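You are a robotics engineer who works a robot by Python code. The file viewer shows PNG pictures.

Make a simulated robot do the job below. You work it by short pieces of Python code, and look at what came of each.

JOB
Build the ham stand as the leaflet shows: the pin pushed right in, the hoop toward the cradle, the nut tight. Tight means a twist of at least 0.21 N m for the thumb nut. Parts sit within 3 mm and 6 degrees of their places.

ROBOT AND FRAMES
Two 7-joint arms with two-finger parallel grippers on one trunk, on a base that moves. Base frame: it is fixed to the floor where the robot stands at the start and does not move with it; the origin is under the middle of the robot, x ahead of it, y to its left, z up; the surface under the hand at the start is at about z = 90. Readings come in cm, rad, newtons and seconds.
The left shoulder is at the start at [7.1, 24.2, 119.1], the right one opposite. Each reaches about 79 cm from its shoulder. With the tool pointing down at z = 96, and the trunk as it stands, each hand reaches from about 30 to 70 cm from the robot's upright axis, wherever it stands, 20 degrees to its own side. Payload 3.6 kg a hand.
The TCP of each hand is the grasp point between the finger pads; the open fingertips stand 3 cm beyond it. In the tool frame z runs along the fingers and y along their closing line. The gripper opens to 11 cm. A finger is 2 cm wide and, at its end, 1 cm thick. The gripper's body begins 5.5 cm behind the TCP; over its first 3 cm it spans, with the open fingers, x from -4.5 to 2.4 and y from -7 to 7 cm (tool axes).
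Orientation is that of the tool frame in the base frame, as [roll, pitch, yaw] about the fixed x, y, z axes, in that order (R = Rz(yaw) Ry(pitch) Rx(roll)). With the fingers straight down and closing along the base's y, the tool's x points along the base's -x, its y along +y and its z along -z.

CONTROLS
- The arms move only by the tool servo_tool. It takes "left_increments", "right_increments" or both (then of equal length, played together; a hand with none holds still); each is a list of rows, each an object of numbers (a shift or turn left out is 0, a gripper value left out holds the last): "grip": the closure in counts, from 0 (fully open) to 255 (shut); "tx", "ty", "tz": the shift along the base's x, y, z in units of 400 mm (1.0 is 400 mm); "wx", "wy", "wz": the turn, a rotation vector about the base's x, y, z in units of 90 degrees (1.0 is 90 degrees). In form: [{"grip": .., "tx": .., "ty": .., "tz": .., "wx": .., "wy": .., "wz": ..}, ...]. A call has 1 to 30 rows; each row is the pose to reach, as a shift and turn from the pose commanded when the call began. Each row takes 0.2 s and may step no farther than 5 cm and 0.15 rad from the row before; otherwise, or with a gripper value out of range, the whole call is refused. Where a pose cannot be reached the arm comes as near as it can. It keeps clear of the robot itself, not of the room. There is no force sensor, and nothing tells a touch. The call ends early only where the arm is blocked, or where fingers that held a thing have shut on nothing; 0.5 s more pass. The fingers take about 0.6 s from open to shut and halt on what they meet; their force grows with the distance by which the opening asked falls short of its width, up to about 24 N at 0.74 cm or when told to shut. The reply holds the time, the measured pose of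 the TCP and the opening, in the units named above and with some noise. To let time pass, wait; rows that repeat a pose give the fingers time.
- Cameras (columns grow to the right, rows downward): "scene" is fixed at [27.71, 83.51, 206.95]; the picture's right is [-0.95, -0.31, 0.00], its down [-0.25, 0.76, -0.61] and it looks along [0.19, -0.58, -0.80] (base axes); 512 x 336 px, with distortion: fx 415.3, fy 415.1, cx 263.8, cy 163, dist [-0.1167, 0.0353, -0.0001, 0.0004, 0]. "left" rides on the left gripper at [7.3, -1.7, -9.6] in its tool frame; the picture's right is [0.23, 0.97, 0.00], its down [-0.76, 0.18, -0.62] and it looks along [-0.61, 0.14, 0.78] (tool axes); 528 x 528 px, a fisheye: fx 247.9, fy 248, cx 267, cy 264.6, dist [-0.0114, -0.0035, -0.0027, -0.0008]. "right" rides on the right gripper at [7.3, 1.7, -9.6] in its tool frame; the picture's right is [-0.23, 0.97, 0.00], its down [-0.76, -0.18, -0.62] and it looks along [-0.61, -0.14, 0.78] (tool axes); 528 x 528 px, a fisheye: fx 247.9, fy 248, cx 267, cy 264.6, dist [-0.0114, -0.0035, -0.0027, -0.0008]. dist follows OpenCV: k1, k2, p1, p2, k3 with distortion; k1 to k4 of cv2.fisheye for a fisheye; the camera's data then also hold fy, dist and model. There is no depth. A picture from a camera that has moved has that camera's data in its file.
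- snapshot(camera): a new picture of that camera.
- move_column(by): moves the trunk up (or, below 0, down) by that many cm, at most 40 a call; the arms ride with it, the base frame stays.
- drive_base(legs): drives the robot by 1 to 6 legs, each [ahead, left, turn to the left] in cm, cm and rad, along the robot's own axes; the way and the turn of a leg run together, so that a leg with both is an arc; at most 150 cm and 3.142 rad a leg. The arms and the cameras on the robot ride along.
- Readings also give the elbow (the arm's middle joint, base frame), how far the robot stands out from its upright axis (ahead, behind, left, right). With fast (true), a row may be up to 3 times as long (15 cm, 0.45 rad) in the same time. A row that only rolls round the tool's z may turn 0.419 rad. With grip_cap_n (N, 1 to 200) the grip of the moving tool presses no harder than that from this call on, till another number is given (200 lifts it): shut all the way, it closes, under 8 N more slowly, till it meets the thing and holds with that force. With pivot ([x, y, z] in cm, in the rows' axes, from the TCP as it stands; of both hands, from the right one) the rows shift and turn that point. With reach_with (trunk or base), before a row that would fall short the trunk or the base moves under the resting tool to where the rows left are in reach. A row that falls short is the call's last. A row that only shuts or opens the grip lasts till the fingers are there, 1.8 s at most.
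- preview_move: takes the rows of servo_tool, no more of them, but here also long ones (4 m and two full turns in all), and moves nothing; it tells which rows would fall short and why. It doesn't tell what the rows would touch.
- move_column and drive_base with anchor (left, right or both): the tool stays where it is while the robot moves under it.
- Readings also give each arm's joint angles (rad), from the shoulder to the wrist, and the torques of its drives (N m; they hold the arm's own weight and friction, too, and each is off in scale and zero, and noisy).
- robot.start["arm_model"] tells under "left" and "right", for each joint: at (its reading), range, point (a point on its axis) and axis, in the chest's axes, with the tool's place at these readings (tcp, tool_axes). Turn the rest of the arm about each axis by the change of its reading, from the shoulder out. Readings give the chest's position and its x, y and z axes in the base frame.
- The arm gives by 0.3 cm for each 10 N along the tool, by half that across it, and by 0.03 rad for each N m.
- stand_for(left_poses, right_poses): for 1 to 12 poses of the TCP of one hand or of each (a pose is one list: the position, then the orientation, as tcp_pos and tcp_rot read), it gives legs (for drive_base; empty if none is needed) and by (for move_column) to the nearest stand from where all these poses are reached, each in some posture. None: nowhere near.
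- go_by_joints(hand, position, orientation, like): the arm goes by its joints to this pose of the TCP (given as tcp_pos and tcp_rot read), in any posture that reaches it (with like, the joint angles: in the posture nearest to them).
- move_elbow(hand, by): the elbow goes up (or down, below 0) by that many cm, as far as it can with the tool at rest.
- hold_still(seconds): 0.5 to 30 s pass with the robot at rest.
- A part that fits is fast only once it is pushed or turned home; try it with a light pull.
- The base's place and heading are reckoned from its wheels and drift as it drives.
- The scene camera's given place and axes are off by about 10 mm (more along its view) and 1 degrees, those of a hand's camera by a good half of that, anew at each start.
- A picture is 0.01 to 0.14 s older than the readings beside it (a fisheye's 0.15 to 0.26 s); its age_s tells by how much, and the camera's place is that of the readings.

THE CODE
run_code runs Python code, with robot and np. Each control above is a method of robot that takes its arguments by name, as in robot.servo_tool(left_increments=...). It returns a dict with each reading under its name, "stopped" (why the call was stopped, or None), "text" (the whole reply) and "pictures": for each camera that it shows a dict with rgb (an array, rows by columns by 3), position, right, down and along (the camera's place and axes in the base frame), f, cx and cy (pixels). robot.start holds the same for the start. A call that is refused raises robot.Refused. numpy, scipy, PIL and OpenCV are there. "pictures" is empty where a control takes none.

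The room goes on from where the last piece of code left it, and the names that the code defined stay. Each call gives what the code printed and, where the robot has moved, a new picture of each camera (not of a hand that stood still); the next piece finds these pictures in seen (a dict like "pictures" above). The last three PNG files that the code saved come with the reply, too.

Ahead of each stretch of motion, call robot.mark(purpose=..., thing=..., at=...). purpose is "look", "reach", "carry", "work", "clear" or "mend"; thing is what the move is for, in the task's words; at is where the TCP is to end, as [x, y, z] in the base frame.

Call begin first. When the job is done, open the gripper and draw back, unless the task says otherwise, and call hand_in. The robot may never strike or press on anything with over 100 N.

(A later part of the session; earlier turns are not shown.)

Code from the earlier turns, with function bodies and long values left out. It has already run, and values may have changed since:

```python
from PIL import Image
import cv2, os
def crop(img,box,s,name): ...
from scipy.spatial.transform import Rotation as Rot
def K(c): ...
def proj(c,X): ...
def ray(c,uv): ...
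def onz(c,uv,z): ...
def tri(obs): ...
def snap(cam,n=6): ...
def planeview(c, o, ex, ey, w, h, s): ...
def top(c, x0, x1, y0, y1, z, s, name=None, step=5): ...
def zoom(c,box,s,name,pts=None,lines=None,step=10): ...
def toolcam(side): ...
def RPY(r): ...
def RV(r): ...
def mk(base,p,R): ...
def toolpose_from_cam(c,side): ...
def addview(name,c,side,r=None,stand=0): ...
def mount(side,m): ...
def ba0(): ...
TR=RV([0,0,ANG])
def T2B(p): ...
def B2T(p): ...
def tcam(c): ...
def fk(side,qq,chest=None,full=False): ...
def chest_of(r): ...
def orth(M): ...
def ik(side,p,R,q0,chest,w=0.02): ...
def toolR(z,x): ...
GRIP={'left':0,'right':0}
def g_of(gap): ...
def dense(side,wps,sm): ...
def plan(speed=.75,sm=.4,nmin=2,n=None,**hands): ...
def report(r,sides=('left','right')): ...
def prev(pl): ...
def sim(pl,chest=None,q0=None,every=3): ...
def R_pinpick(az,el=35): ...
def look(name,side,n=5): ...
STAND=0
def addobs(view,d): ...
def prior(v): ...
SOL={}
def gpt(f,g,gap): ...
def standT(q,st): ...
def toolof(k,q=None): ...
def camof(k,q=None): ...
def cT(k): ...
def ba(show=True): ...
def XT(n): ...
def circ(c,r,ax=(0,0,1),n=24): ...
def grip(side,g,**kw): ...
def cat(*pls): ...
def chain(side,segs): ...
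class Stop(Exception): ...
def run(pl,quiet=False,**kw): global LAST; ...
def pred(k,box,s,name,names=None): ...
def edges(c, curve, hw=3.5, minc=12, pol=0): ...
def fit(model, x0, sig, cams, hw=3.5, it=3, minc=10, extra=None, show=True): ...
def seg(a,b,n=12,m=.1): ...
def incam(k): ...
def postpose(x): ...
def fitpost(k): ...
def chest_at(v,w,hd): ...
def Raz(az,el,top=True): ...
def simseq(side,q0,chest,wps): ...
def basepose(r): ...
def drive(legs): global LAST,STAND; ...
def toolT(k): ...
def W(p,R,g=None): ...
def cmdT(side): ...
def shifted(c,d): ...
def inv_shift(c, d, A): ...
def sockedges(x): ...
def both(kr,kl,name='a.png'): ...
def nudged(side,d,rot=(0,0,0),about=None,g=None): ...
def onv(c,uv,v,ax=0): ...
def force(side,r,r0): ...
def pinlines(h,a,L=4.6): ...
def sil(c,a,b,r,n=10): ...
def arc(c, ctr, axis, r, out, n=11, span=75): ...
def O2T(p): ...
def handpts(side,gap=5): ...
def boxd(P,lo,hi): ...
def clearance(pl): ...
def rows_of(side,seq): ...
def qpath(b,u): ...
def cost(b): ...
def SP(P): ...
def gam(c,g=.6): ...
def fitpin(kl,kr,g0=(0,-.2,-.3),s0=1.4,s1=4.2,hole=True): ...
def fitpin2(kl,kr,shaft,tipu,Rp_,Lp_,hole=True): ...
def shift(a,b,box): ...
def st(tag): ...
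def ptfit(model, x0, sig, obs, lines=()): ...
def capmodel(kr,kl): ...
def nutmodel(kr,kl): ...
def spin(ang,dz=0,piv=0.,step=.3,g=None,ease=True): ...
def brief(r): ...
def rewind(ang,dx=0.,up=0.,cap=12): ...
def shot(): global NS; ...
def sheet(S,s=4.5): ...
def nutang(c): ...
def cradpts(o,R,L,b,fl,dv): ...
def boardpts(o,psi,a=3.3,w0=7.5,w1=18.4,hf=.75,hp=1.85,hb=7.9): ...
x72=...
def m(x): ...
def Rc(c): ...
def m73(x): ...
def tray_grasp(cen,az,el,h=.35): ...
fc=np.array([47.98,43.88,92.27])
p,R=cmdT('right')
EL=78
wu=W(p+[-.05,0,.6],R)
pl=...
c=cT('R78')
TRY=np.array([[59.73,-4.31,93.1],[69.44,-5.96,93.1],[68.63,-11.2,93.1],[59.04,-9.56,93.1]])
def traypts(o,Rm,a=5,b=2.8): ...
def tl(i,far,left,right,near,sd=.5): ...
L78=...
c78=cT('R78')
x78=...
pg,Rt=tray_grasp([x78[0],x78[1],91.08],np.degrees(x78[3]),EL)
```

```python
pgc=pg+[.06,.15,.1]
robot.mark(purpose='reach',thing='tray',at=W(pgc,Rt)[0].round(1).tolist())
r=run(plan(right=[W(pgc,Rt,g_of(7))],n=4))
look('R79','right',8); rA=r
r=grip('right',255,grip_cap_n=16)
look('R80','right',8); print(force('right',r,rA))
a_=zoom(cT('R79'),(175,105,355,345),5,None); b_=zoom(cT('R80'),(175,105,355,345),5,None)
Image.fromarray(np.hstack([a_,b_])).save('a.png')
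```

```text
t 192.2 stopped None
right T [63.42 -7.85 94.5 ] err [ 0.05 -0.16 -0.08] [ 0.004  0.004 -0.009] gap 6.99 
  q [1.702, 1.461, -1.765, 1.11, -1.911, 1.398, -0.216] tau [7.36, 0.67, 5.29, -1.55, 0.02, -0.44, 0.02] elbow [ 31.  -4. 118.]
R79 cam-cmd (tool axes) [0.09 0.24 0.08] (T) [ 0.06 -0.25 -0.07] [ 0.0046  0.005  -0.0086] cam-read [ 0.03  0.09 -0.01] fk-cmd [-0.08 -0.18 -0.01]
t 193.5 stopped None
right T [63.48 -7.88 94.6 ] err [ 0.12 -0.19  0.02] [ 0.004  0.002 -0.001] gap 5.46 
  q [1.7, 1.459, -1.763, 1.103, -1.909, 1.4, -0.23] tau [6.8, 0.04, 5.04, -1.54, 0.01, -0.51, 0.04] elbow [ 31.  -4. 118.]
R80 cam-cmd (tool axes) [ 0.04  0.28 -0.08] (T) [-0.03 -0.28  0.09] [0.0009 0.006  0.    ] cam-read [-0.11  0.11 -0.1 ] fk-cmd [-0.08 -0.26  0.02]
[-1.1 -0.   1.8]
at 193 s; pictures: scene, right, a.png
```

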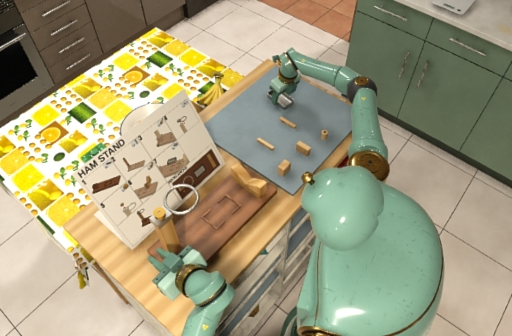

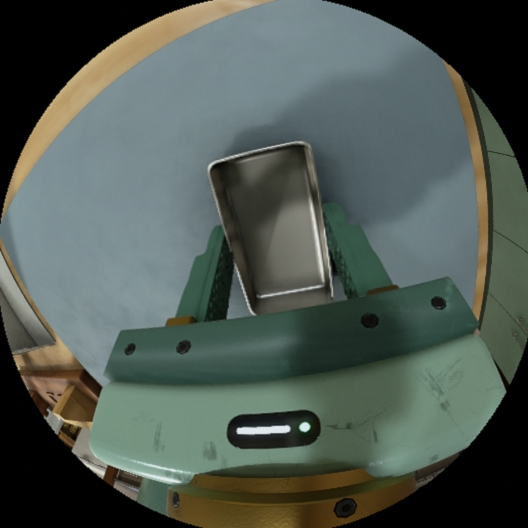

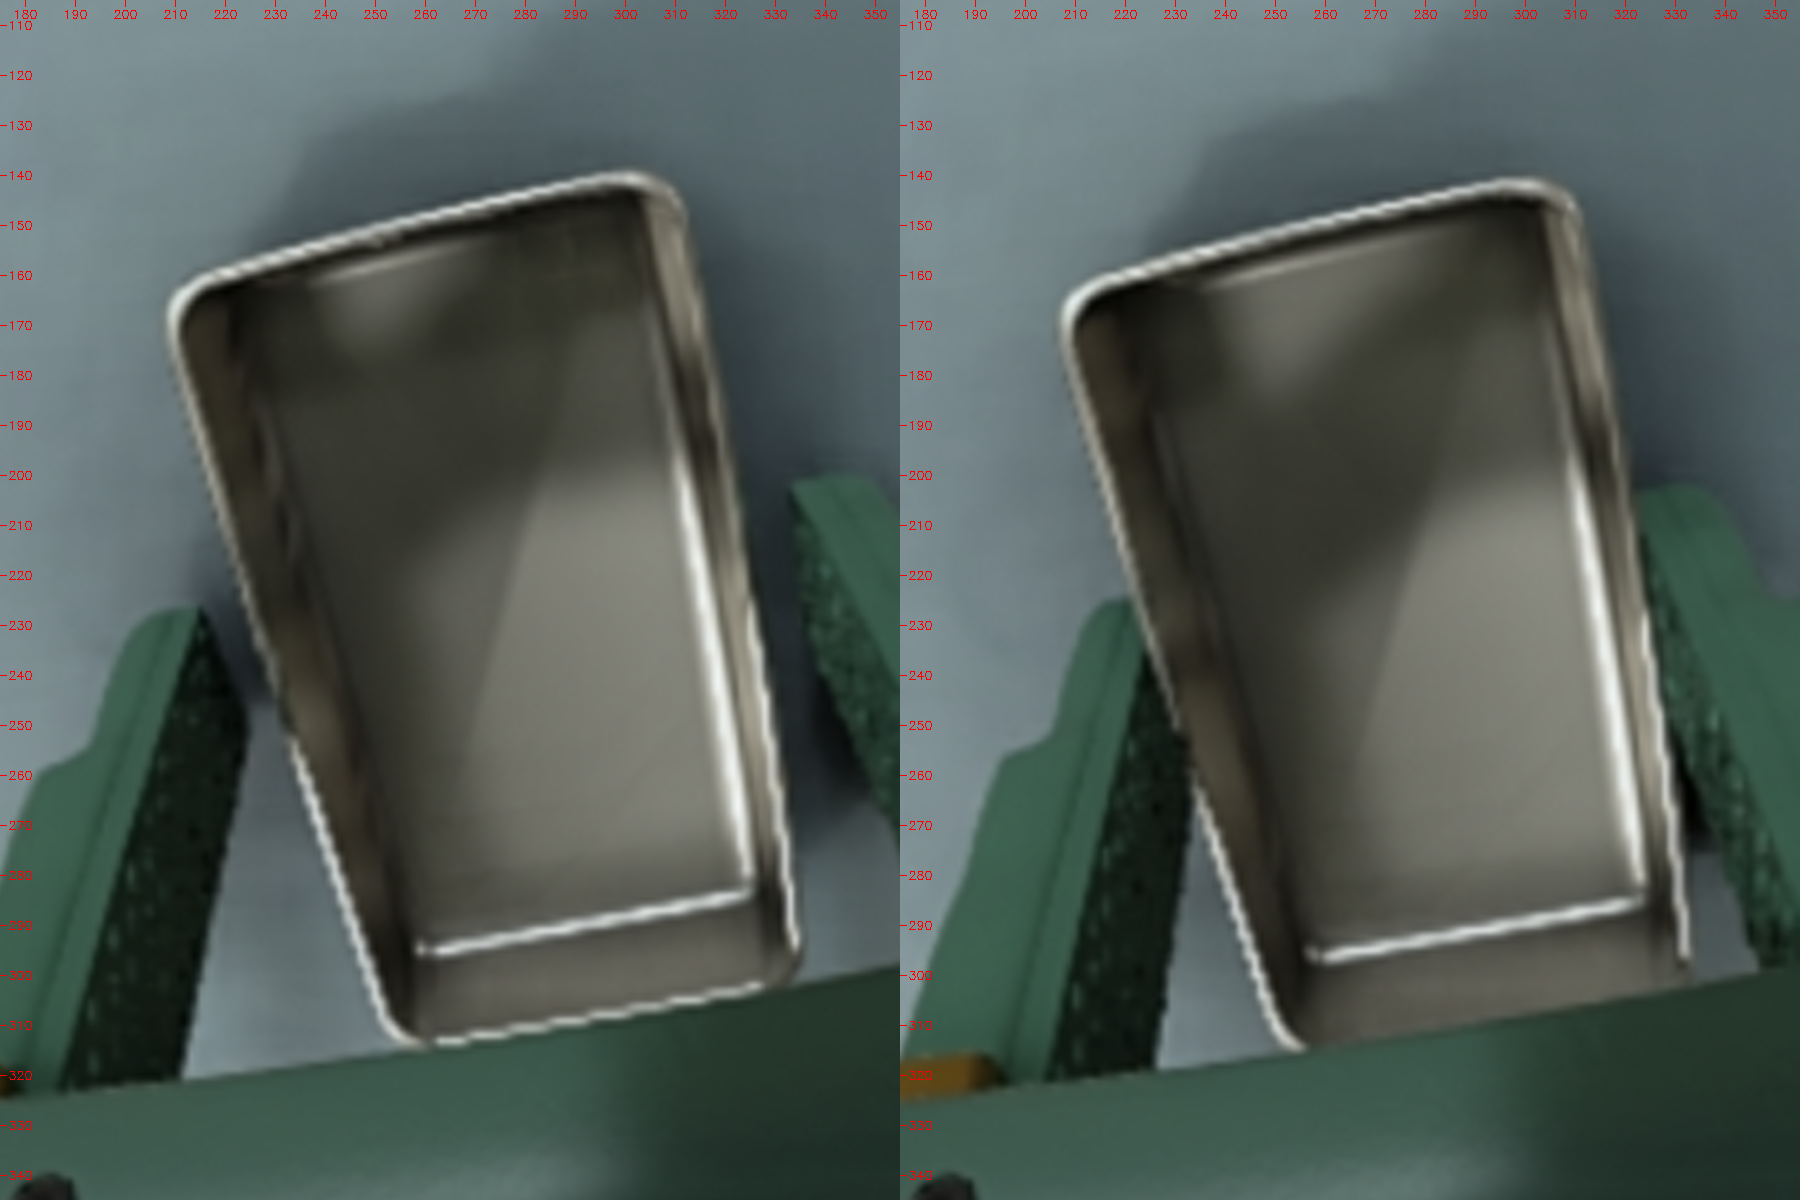

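```python
L79=tl(1,[(222,157.6),(255,148.5),(290,140.2)],[(211,182),(225,226),(248,297)],[(315,162),(323,210),(334,285)],[(270,313.6),(295,309.8),(322,304)])
c79=cT('R79')
x79=ptfit(lambda x:([c78,c79],traypts(x[:3],RV([0,0,x[3]]),x[4],x[5])),[64.2,-7.5,93.1,-.16,5,2.75],[1,1,.3,.2,.5,.5],[],L78+L79)
pT,RT=toolT('R80'); TH=(RT.T@(np.array([x79[0],x79[1],91.1])-pT),RT.T@RV([0,0,x79[3]])); print(TH[0])
psi=-.023; fc=np.array([47.68,30.93,92.28])+RV([0,0,psi])@[0,12.93,0]; print(fc)
Rp=Raz(90+np.degrees(psi),EL); pp=fc-Rp@(TH[0]*[1,0,1]); print(pp)
p,R=cmdT('right')
pl=plan(right=[W(p+[0,0,4],R),W(p+[-3.5,6,8.3],Raz(5,EL)),W([49.5,23,104],Raz(64,EL)),W([pp[0],pp[1]-4.5,103.6],Rp),W(pp+[0,-.3,4.5],Rp),W(pp+[0,0,2.0],Rp)],speed=.7,sm=.35)
for x_ in pl['right']:
    t_,Q_=standT(SOL,STAND); pt=B2T(Q_@x_[0]+t_); Rr=TR.T@Q_@x_[1]
    Pq=np.array(list(traypts(pt+Rr@TH[0],Rr@TH[1]).values())); print(pt.round(1),'w',Pq[:,1].min().round(1),Pq[:,1].max().round(1),'v',Pq[:,0].max().round(1),'z',Pq[:,2].min().round(1))
prev(pl)
```

```text
x [64.2   -7.481 92.775 -0.159  5.113  2.778] 
sd [0.043 0.023 0.142 0.003 0.05  0.03 ] 
res [ 2.1  0.7 -0.8  0.1  1.2  3.  -0.2  1.   0.   0.6  0.  -0.5  0.1 -0.1 -1.  -0.2 -1.3 -0.9 -1.7  0.5  0.1 -0.1  0.8 -0.8]
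[-0.43063768  0.00775031  3.5042789 ]
[47.97736378 43.85658017 92.28      ]
[47.97029528 43.54930812 95.79723661]
[63.9 -7.2 96.1] w -10.8 -3.7 v 69.5 z 92.5
[63.5 -6.6 98.6] w -10.1 -3.2 v 69.1 z 95.0
[ 62.2  -4.5 100.6] w -7.5 -1.5 v 67.7 z 97.0
[ 60.8  -2.  102.2] w -5.1 1.1 v 66.3 z 98.7
[ 59.6   0.5 102.9] w -3.1 4.1 v 65.3 z 99.4
[ 58.5   2.9 103.1] w -1.1 7.0 v 64.4 z 99.5
[ 57.4   5.3 103.2] w 1.0 9.8 v 63.4 z 99.6
[ 56.3   7.7 103.3] w 3.1 12.6 v 62.4 z 99.8
[ 55.3  10.2 103.4] w 5.2 15.4 v 61.2 z 99.9
[ 54.2  12.6 103.5] w 7.5 18.1 v 60.1 z 100.0
[ 53.1  15.  103.6] w 9.7 20.7 v 58.8 z 100.1
[ 52.   17.4 103.7] w 12.0 23.3 v 57.5 z 100.2
[ 50.9  19.8 103.9] w 14.4 25.8 v 56.2 z 100.3
[ 49.9  22.4 103.9] w 16.9 28.4 v 54.8 z 100.4
[ 49.3  25.4 103.9] w 20.0 31.4 v 53.9 z 100.4
[ 48.9  28.8 103.9] w 23.5 34.7 v 53.2 z 100.3
[ 48.6  32.2 103.8] w 27.0 38.0 v 52.4 z 100.2
[ 48.3  35.6 103.7] w 30.6 41.2 v 51.7 z 100.1
[ 48.   38.9 103.2] w 34.1 44.3 v 51.1 z 99.6
[ 48.   41.6 101.4] w 36.9 47.0 v 50.9 z 97.9
[48.  43.2 99.2] w 38.4 48.5 v 50.9 z 95.7
[48.  43.5 97.8] w 38.8 48.9 v 50.9 z 94.2
22 rows: every row is in reach
at 193 s; pictures: scene
```

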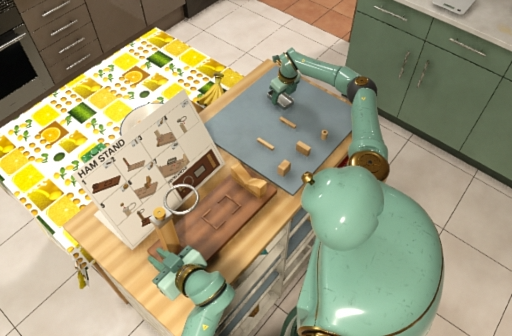

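```python
robot.mark(purpose='carry',thing='tray',at=W(pp,Rp)[0].round(1).tolist())
r=run(pl); r0t=r
look('R81','right',10); c81=cT('R81')
print(shift(cT('R80'),c81,(240,160,315,300)))
P81=boardpts(np.array([47.68,30.93,92.28]),psi,*x72[8:14])
_=zoom(c81,(180,110,360,330),8,'a.png',pts=[P81[k] for k in('nr','fr','fl','nl')])
_=zoom(c81,(60,0,480,400),4,'b.png',lines=[[P81['e0'],P81['e1']],[P81['n0'],P81['n1']]],step=20)
```

```text
t 198.3 stopped None
right T [47.44 43.28 97.98] err [-0.09  0.12  0.18] [-0.008  0.001 -0.003] gap 5.46 
  q [1.735, 0.827, -1.67, 2.012, -2.042, 1.529, -0.445] tau [12.84, 0.27, 6.58, -0.69, 0.11, -0.38, 0.02] elbow [ 44.  11. 119.]
R81 cam-cmd (tool axes) [-0.01 -0.17 -0.26] (T) [-0.17 -0.05  0.25] [-0.0066  0.0003 -0.0021] cam-read [-0.16 -0.08 -0.1 ] fk-cmd [-0.18  0.01  0.2 ]
Traceback (most recent call last):
  File "code104", line 4, in <module>
    print(shift(cT('R80'),c81,(240,160,315,300)))
          ~~~~~^^^^^^^^^^^^^^^^^^^^^^^^^^^^^^^^^
  File "code49", line 8, in shift
    M=np.float32([[1,0,x0],[0,1,y0]]); cc,M=cv2.findTransformECC(A[y0:y1,x0:x1],B,M,cv2.MOTION_TRANSLATION,(3,100,1e-5),None,1); return (M[:,2]-[x0,y0]).round(2),round(cc,3)
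                                            ~~~~~~~~~~~~~~~~~~~~^^^^^^^^^^^^^^^^^^^^^^^^^^^^^^^^^^^^^^^^^^^^^^^^^^^^^^^^^^^^^^^
cv2.error: OpenCV(4.12.0) /io/opencv/modules/video/src/ecc.cpp:589: error: (-7:Iterations do not converge) The algorithm stopped before its convergence. The correlation is going to be minimized. Images may be uncorrelated or non-overlapped in function 'findTransformECC'
at 198 s; pictures: scene, right
```

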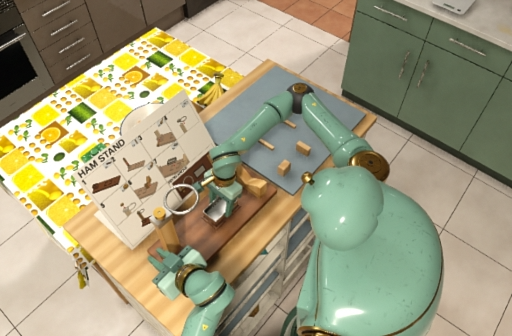

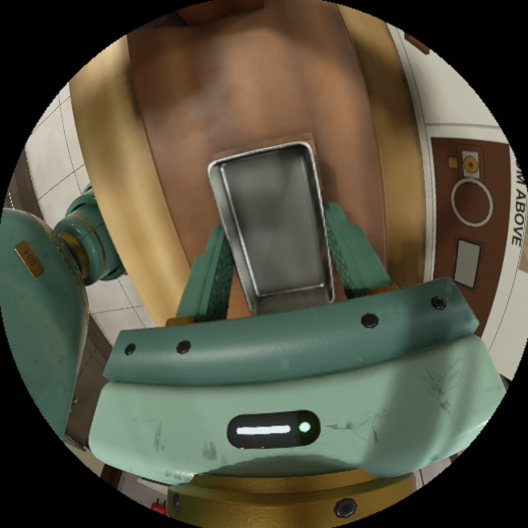

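```python
look('R81','right',20); c81=cT('R81')
P81=boardpts(np.array([47.68,30.93,92.28]),psi,*x72[8:14])
def boost(c,k=2.2,s=12):
    im=c['rgb'].astype(float); m_=cv2.GaussianBlur(im,(0,0),s); return {**c,'rgb':np.clip(m_+k*(im-m_),0,255).astype(np.uint8)}
_=zoom(boost(c81),(195,120,345,250),11,'a.png',pts=[P81[k] for k in('nr','fr','fl','nl')])
_=zoom(c81,(80,0,440,360),4.5,'b.png',pts=[P81['e0']+(P81['e1']-P81['e0'])*t for t in(.3,.5,.7,.9)]+[P81['n0']+(P81['n1']-P81['n0'])*t for t in(.3,.5,.7,.9)],step=20)
```

```text
R81 cam-cmd (tool axes) [-0.01 -0.17 -0.26] (T) [-0.17 -0.05  0.25] [-0.0066  0.0003 -0.0021] cam-read [-0.16 -0.08 -0.1 ] fk-cmd [-0.18  0.01  0.2 ]
at 198 s; pictures: a.png, b.png
```

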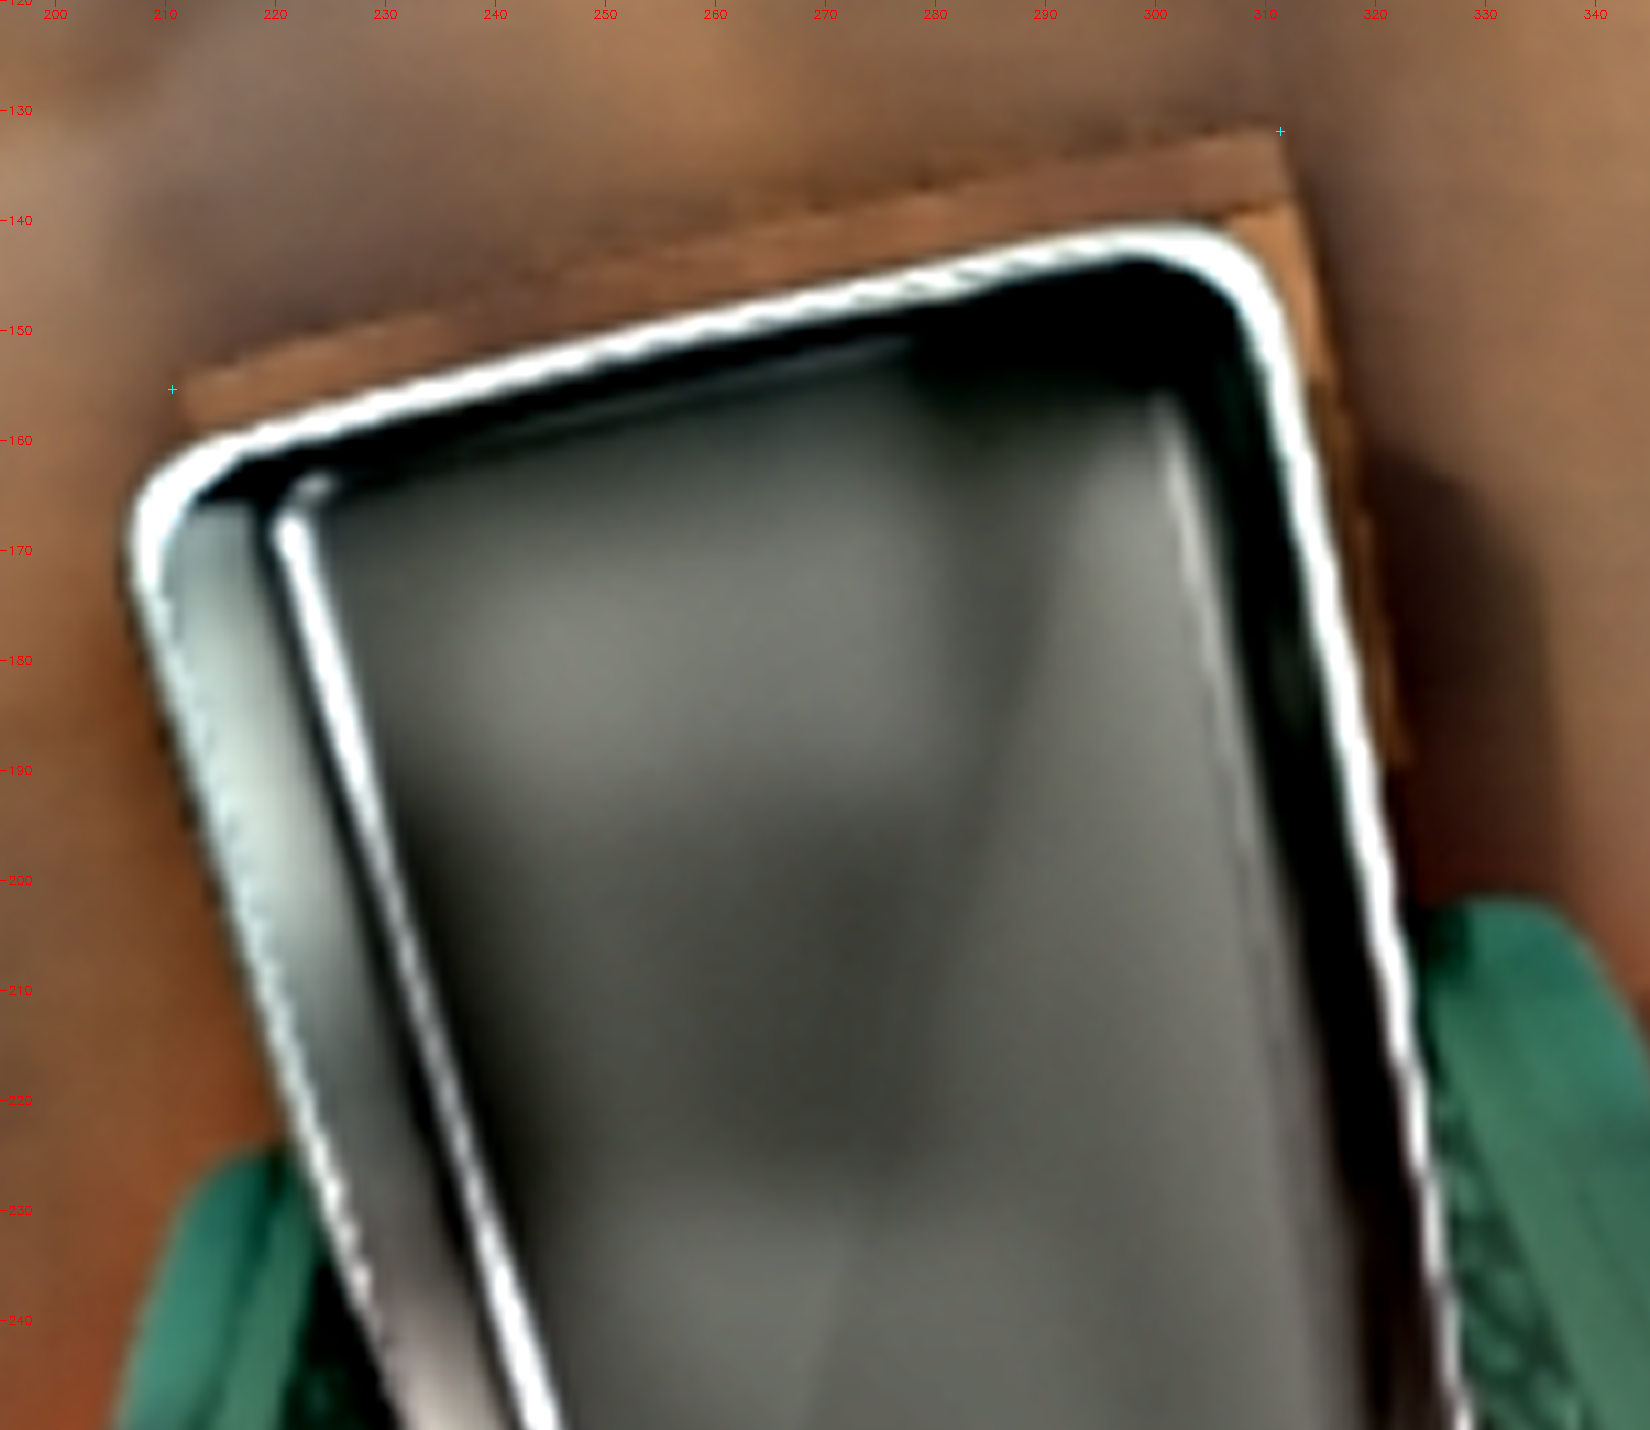

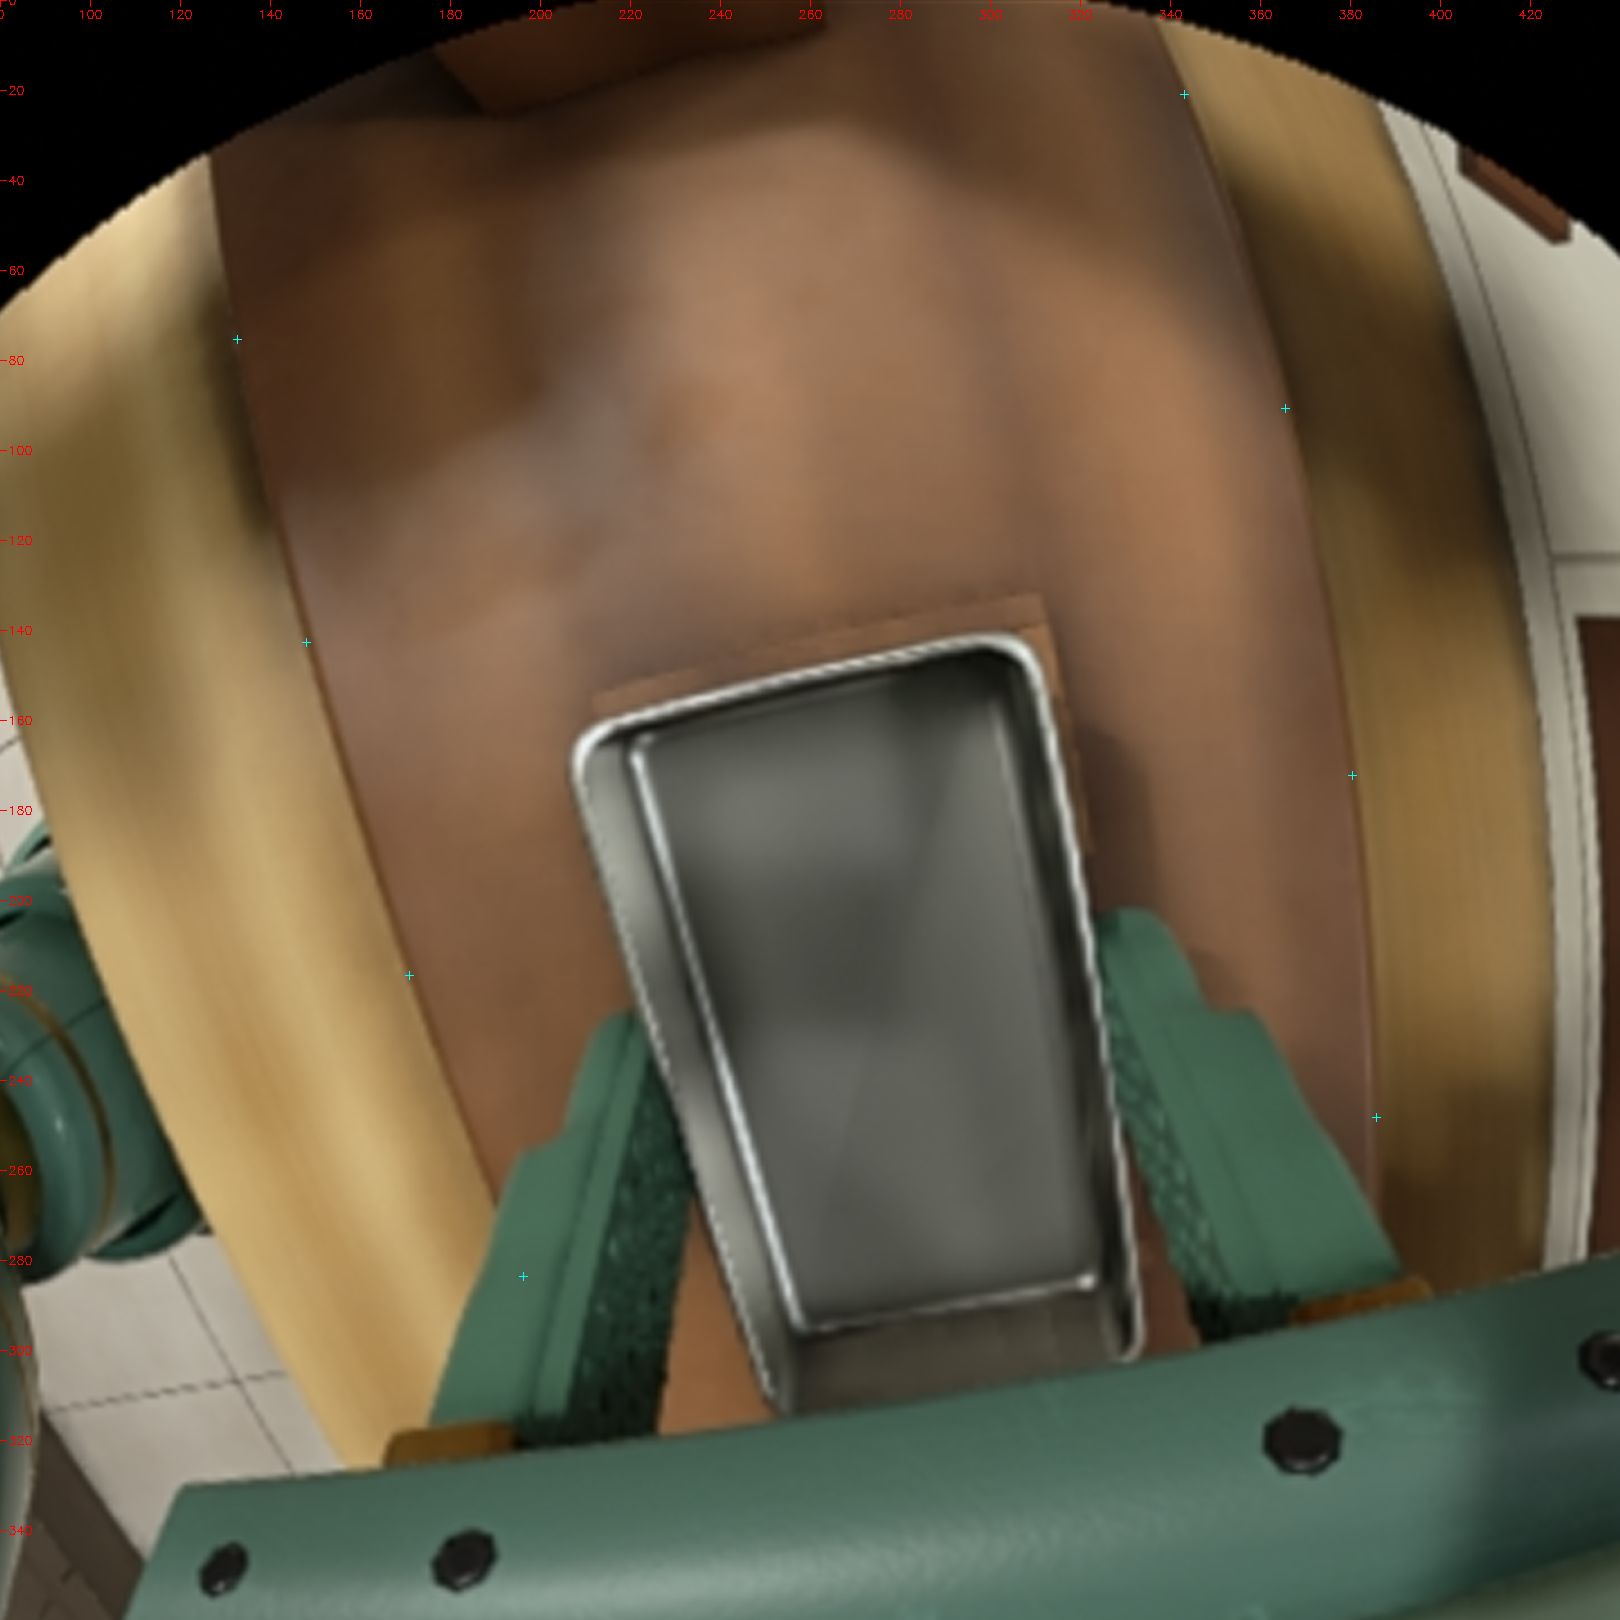

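```python
obs81=[(0,'nl',(211.3,154.6),.5),(0,'fl',(311.1,131.7),.5)]
ln81=[(0,'fr','fl',u,.5) for u in [(316.5,156),(322.9,189)]]+[(0,'e0','e1',u,.8) for u in [(340,12),(371,115),(382.3,180),(386,240)]]+[(0,'n0','n1',u,.8) for u in [(126.7,40),(146,135),(166,203),(188,262)]]
x81=ptfit(lambda x:([c81],boardpts(x[:3]-RV([0,0,x[3]])@[0,12.93,0],x[3],x[4],*x72[9:13],x[5])),[*fc,psi,3.325,7.87],[.3,.3,.08,.02,.04,.1],obs81,ln81)
L81=tl(0,[(222,158.3),(255,149.2),(290,141.2)],[(209.3,182),(223.3,226),(246,297)],[(314.2,162),(322.8,210),(333,285)],[])+[(0,'nl','nr',u,1.) for u in [(262,316.2),(322,305.8)]]
xt=ptfit(lambda x:([c81],traypts(x[:3],RV([x[6],x[7],0])@RV([0,0,x[3]+np.pi/2]),x[4],x[5])),[47.9,43.8,96.3,psi,5,2.75,0,0],[1,1,.5,.2,.05,.02,.03,.01],[],L81)
pT,RT=toolT('R81'); print(pT+RT@TH[0], Rot.from_matrix(RT@TH[1]@RV([0,0,-np.pi/2])).as_rotvec())
print('far edges: rail outer',x81[1]+5.5,'tray',xt[1]+xt[4], 'cam',c81['position'])
print(onz(c81,(312.5,138),x81[2]+.73),onz(c81,(311.1,131.7),x81[2]+.73),onz(c81,(322.9,189.5),x81[2]+.73),onz(c81,(306,139.6),x81[2]+.73))
```

```text
x [48.008 43.882 92.271 -0.022  3.305  7.892] 
sd [0.022 0.025 0.072 0.003 0.021 0.04 ] 
res [-0.2  0.4  0.3 -0.4  0.   0.3  0.3 -0.7  0.5 -0.2 -0.3  0.  -0.4  0.2]
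x [47.895 43.895 96.482 -0.019  5.031  2.743  0.003 -0.   ] 
sd [0.016 0.044 0.093 0.004 0.043 0.019 0.015 0.01 ] 
res [ 0.5 -0.1 -0.6  0.5 -0.8 -0.  -0.4  0.1  0.6  0.3  0.2]
[47.89937132 43.85570612 94.42204464] [-0.00050786  0.0002319  -0.02281744]
far edges: rail outer 49.38209639949101 tray 48.92606896516103 cam [ 49.09730044  48.71930098 109.24787665]
[51.41050697 48.87435358 93.00102061] [51.41946362 49.30029706 93.00102061] [51.35258229 45.37813473 93.00102061] [50.97735888 48.85086729 93.00102061]
at 198 s; pictures: none, as the robot has not moved
```

```python
g=GRIP['right']
ws=[nudged('right',np.array([.11,-.04,-1.2])*k) for k in (.35,.75,1)]
r=run({'right':[(w[0],w[1],g) for w in ws]}); r0t=r
look('R82','right',20); c82=cT('R82')
o81=x81[:3]-RV([0,0,x81[3]])@[0,12.93,0]; P81=boardpts(o81,x81[3],x81[4],*x72[9:13],x81[5])
pT,RT=toolT('R82'); print(pT+RT@TH[0], Rot.from_matrix(RT@TH[1]@RV([0,0,-np.pi/2])).as_rotvec())
_=zoom(boost(c82),(195,120,345,250),11,'a.png',pts=[P81[k] for k in('nr','fr','fl','nl')])
_=zoom(c82,(80,0,440,360),4.5,'b.png',pts=[P81['e0']+(P81['e1']-P81['e0'])*t for t in(.3,.5,.7,.9)]+[P81['n0']+(P81['n1']-P81['n0'])*t for t in(.3,.5,.7,.9)],step=20)
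```

```text
t 199.1 stopped None
right T [47.64 43.16 96.57] err [ 0.01  0.04 -0.03] [-0.008  0.002 -0.003] gap 5.46 
  q [1.707, 0.827, -1.681, 2.004, -2.061, 1.504, -0.44] tau [12.72, -0.15, 6.46, -0.61, 0.05, -0.44, 0.04] elbow [ 43.  11. 118.]
R82 cam-cmd (tool axes) [-0.06 -0.11 -0.12] (T) [-0.11 -0.08  0.11] [-0.006   0.0027 -0.0032] cam-read [-0.1  -0.12 -0.16] fk-cmd [-0.15 -0.07  0.03]
[48.05143163 43.78367361 93.10595324] [ 0.00007859  0.00264498 -0.02389994]
at 199 s; pictures: scene, right, a.png, b.png
```

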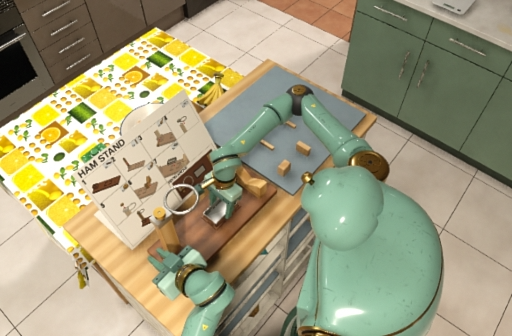

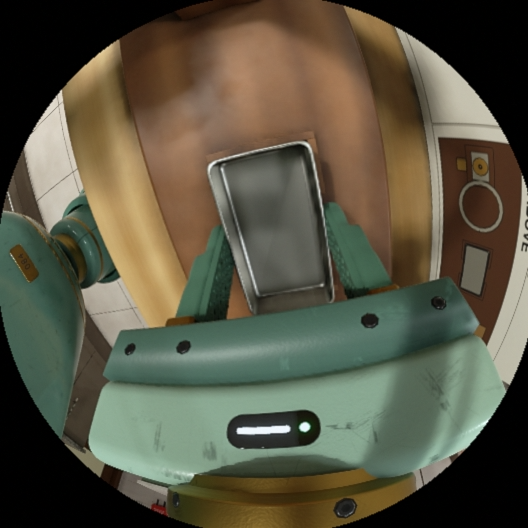

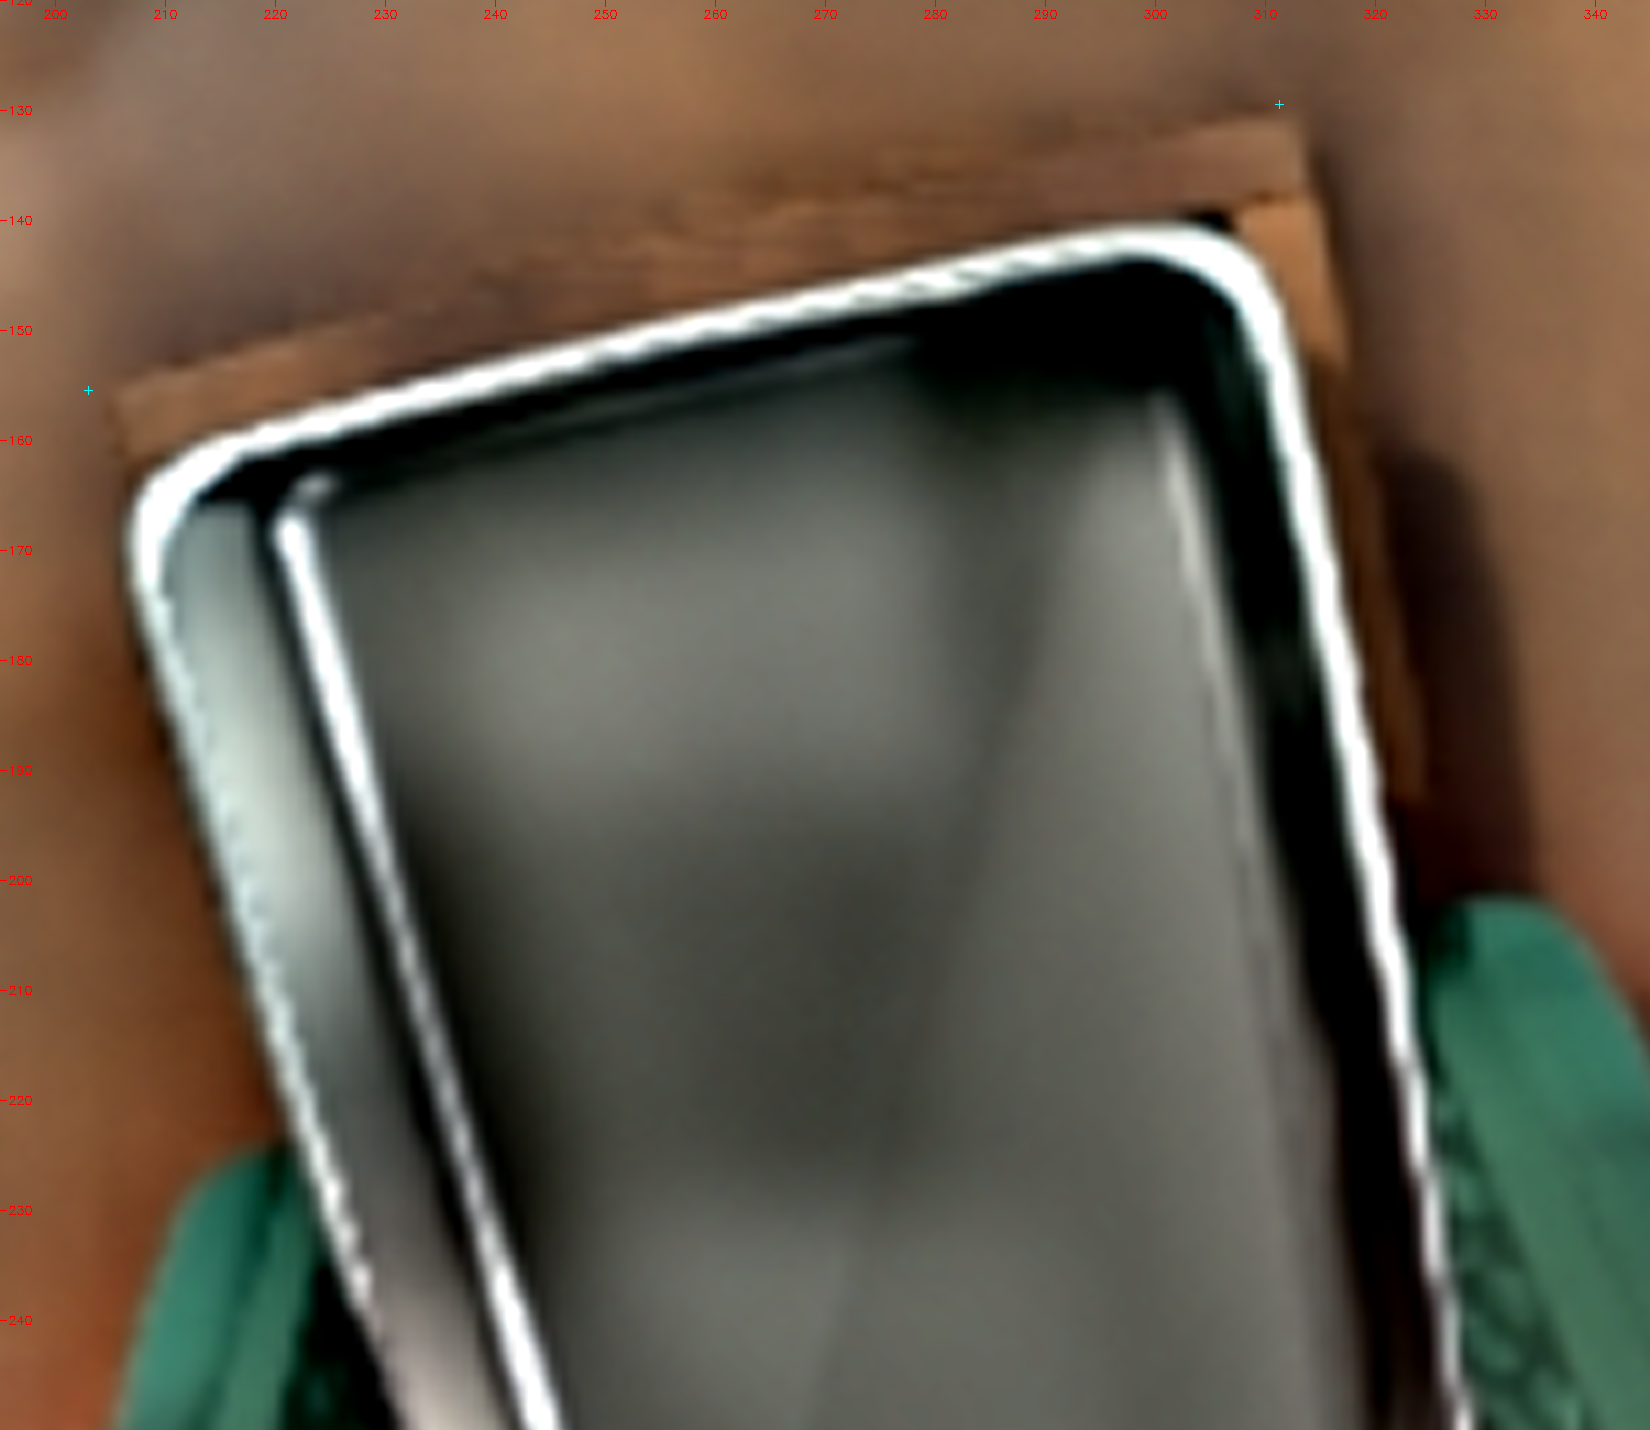

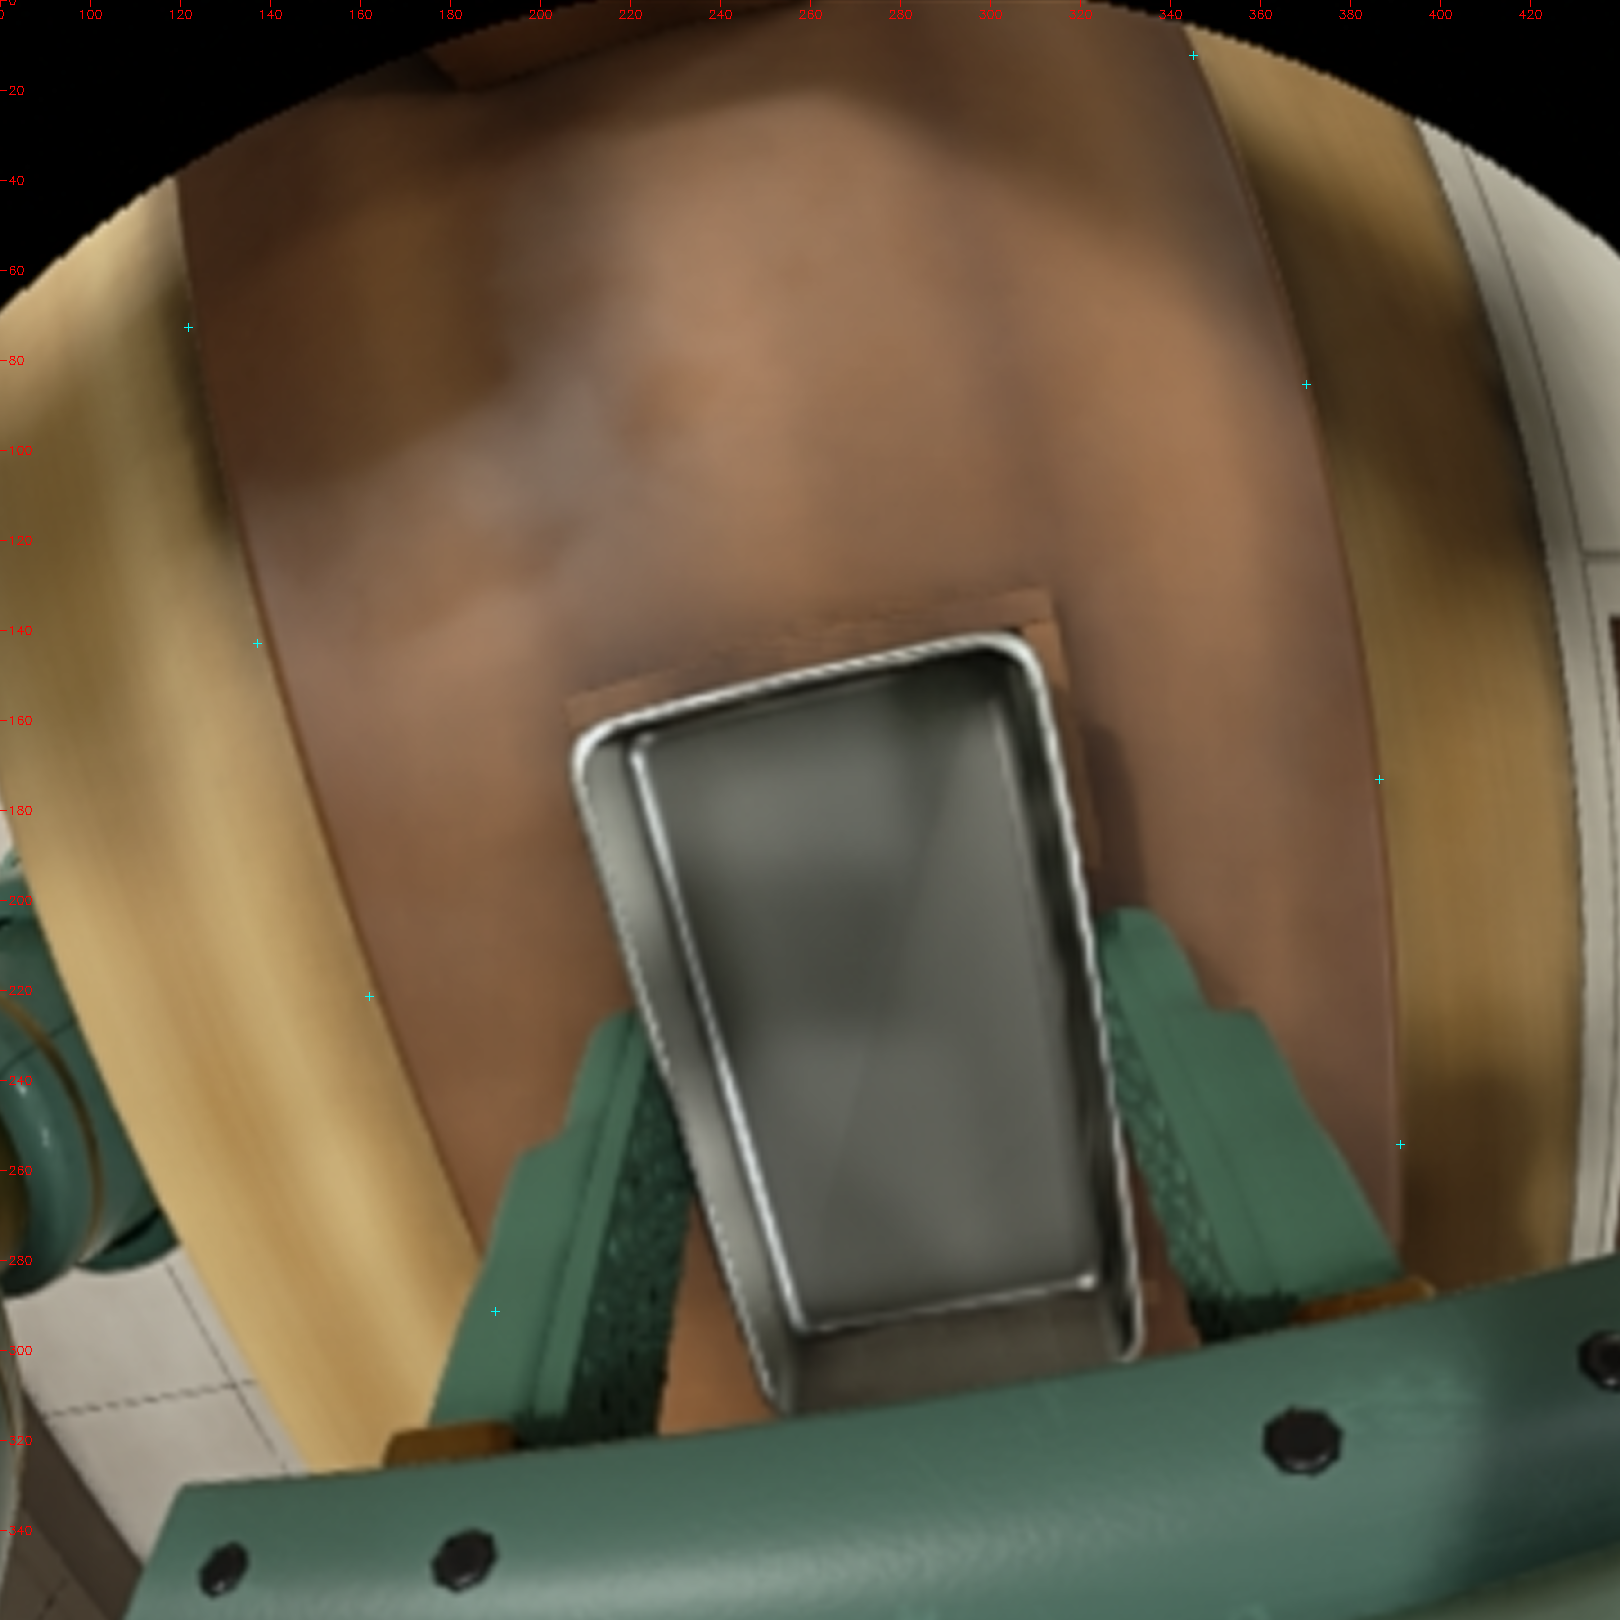

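```python
ws=[nudged('right',d) for d in ([.04,-.01,-.3],[.05,-.01,-.65],[.05,-.01,-.98])]
r=run({'right':[(w[0],w[1],g) for w in ws]}); print(force('right',r,r0t))
look('R83','right',20); c83=cT('R83')
pT,RT=toolT('R83'); print(pT+RT@TH[0], Rot.from_matrix(RT@TH[1]@RV([0,0,-np.pi/2])).as_rotvec())
_=zoom(boost(c83,1.7),(185,115,355,330),8,'a.png',pts=[P81[k] for k in('nr','fr','fl','nl')])
```

```text
t 200.0 stopped None
right T [47.58 43.18 96.14] err [-0.1   0.07  0.52] [ 0.002  0.001 -0.002] gap 5.46 
  q [1.691, 0.833, -1.679, 2.002, -2.068, 1.487, -0.44] tau [6.82, -0.17, 1.5, -0.68, 0.05, 0.01, 0.06] elbow [ 44.  11. 118.]
[ 0.3 -0.3 14.9]
R83 cam-cmd (tool axes) [-0.06 -0.1  -0.57] (T) [-0.1  -0.17  0.55] [-0.0011 -0.0005 -0.0014] cam-read [-0.24  0.01 -0.08] fk-cmd [-0.19 -0.01  0.58]
[48.07887246 43.76932114 92.45704734] [ 0.00500391 -0.00057241 -0.02204359]
at 200 s; pictures: scene, right, a.png
```

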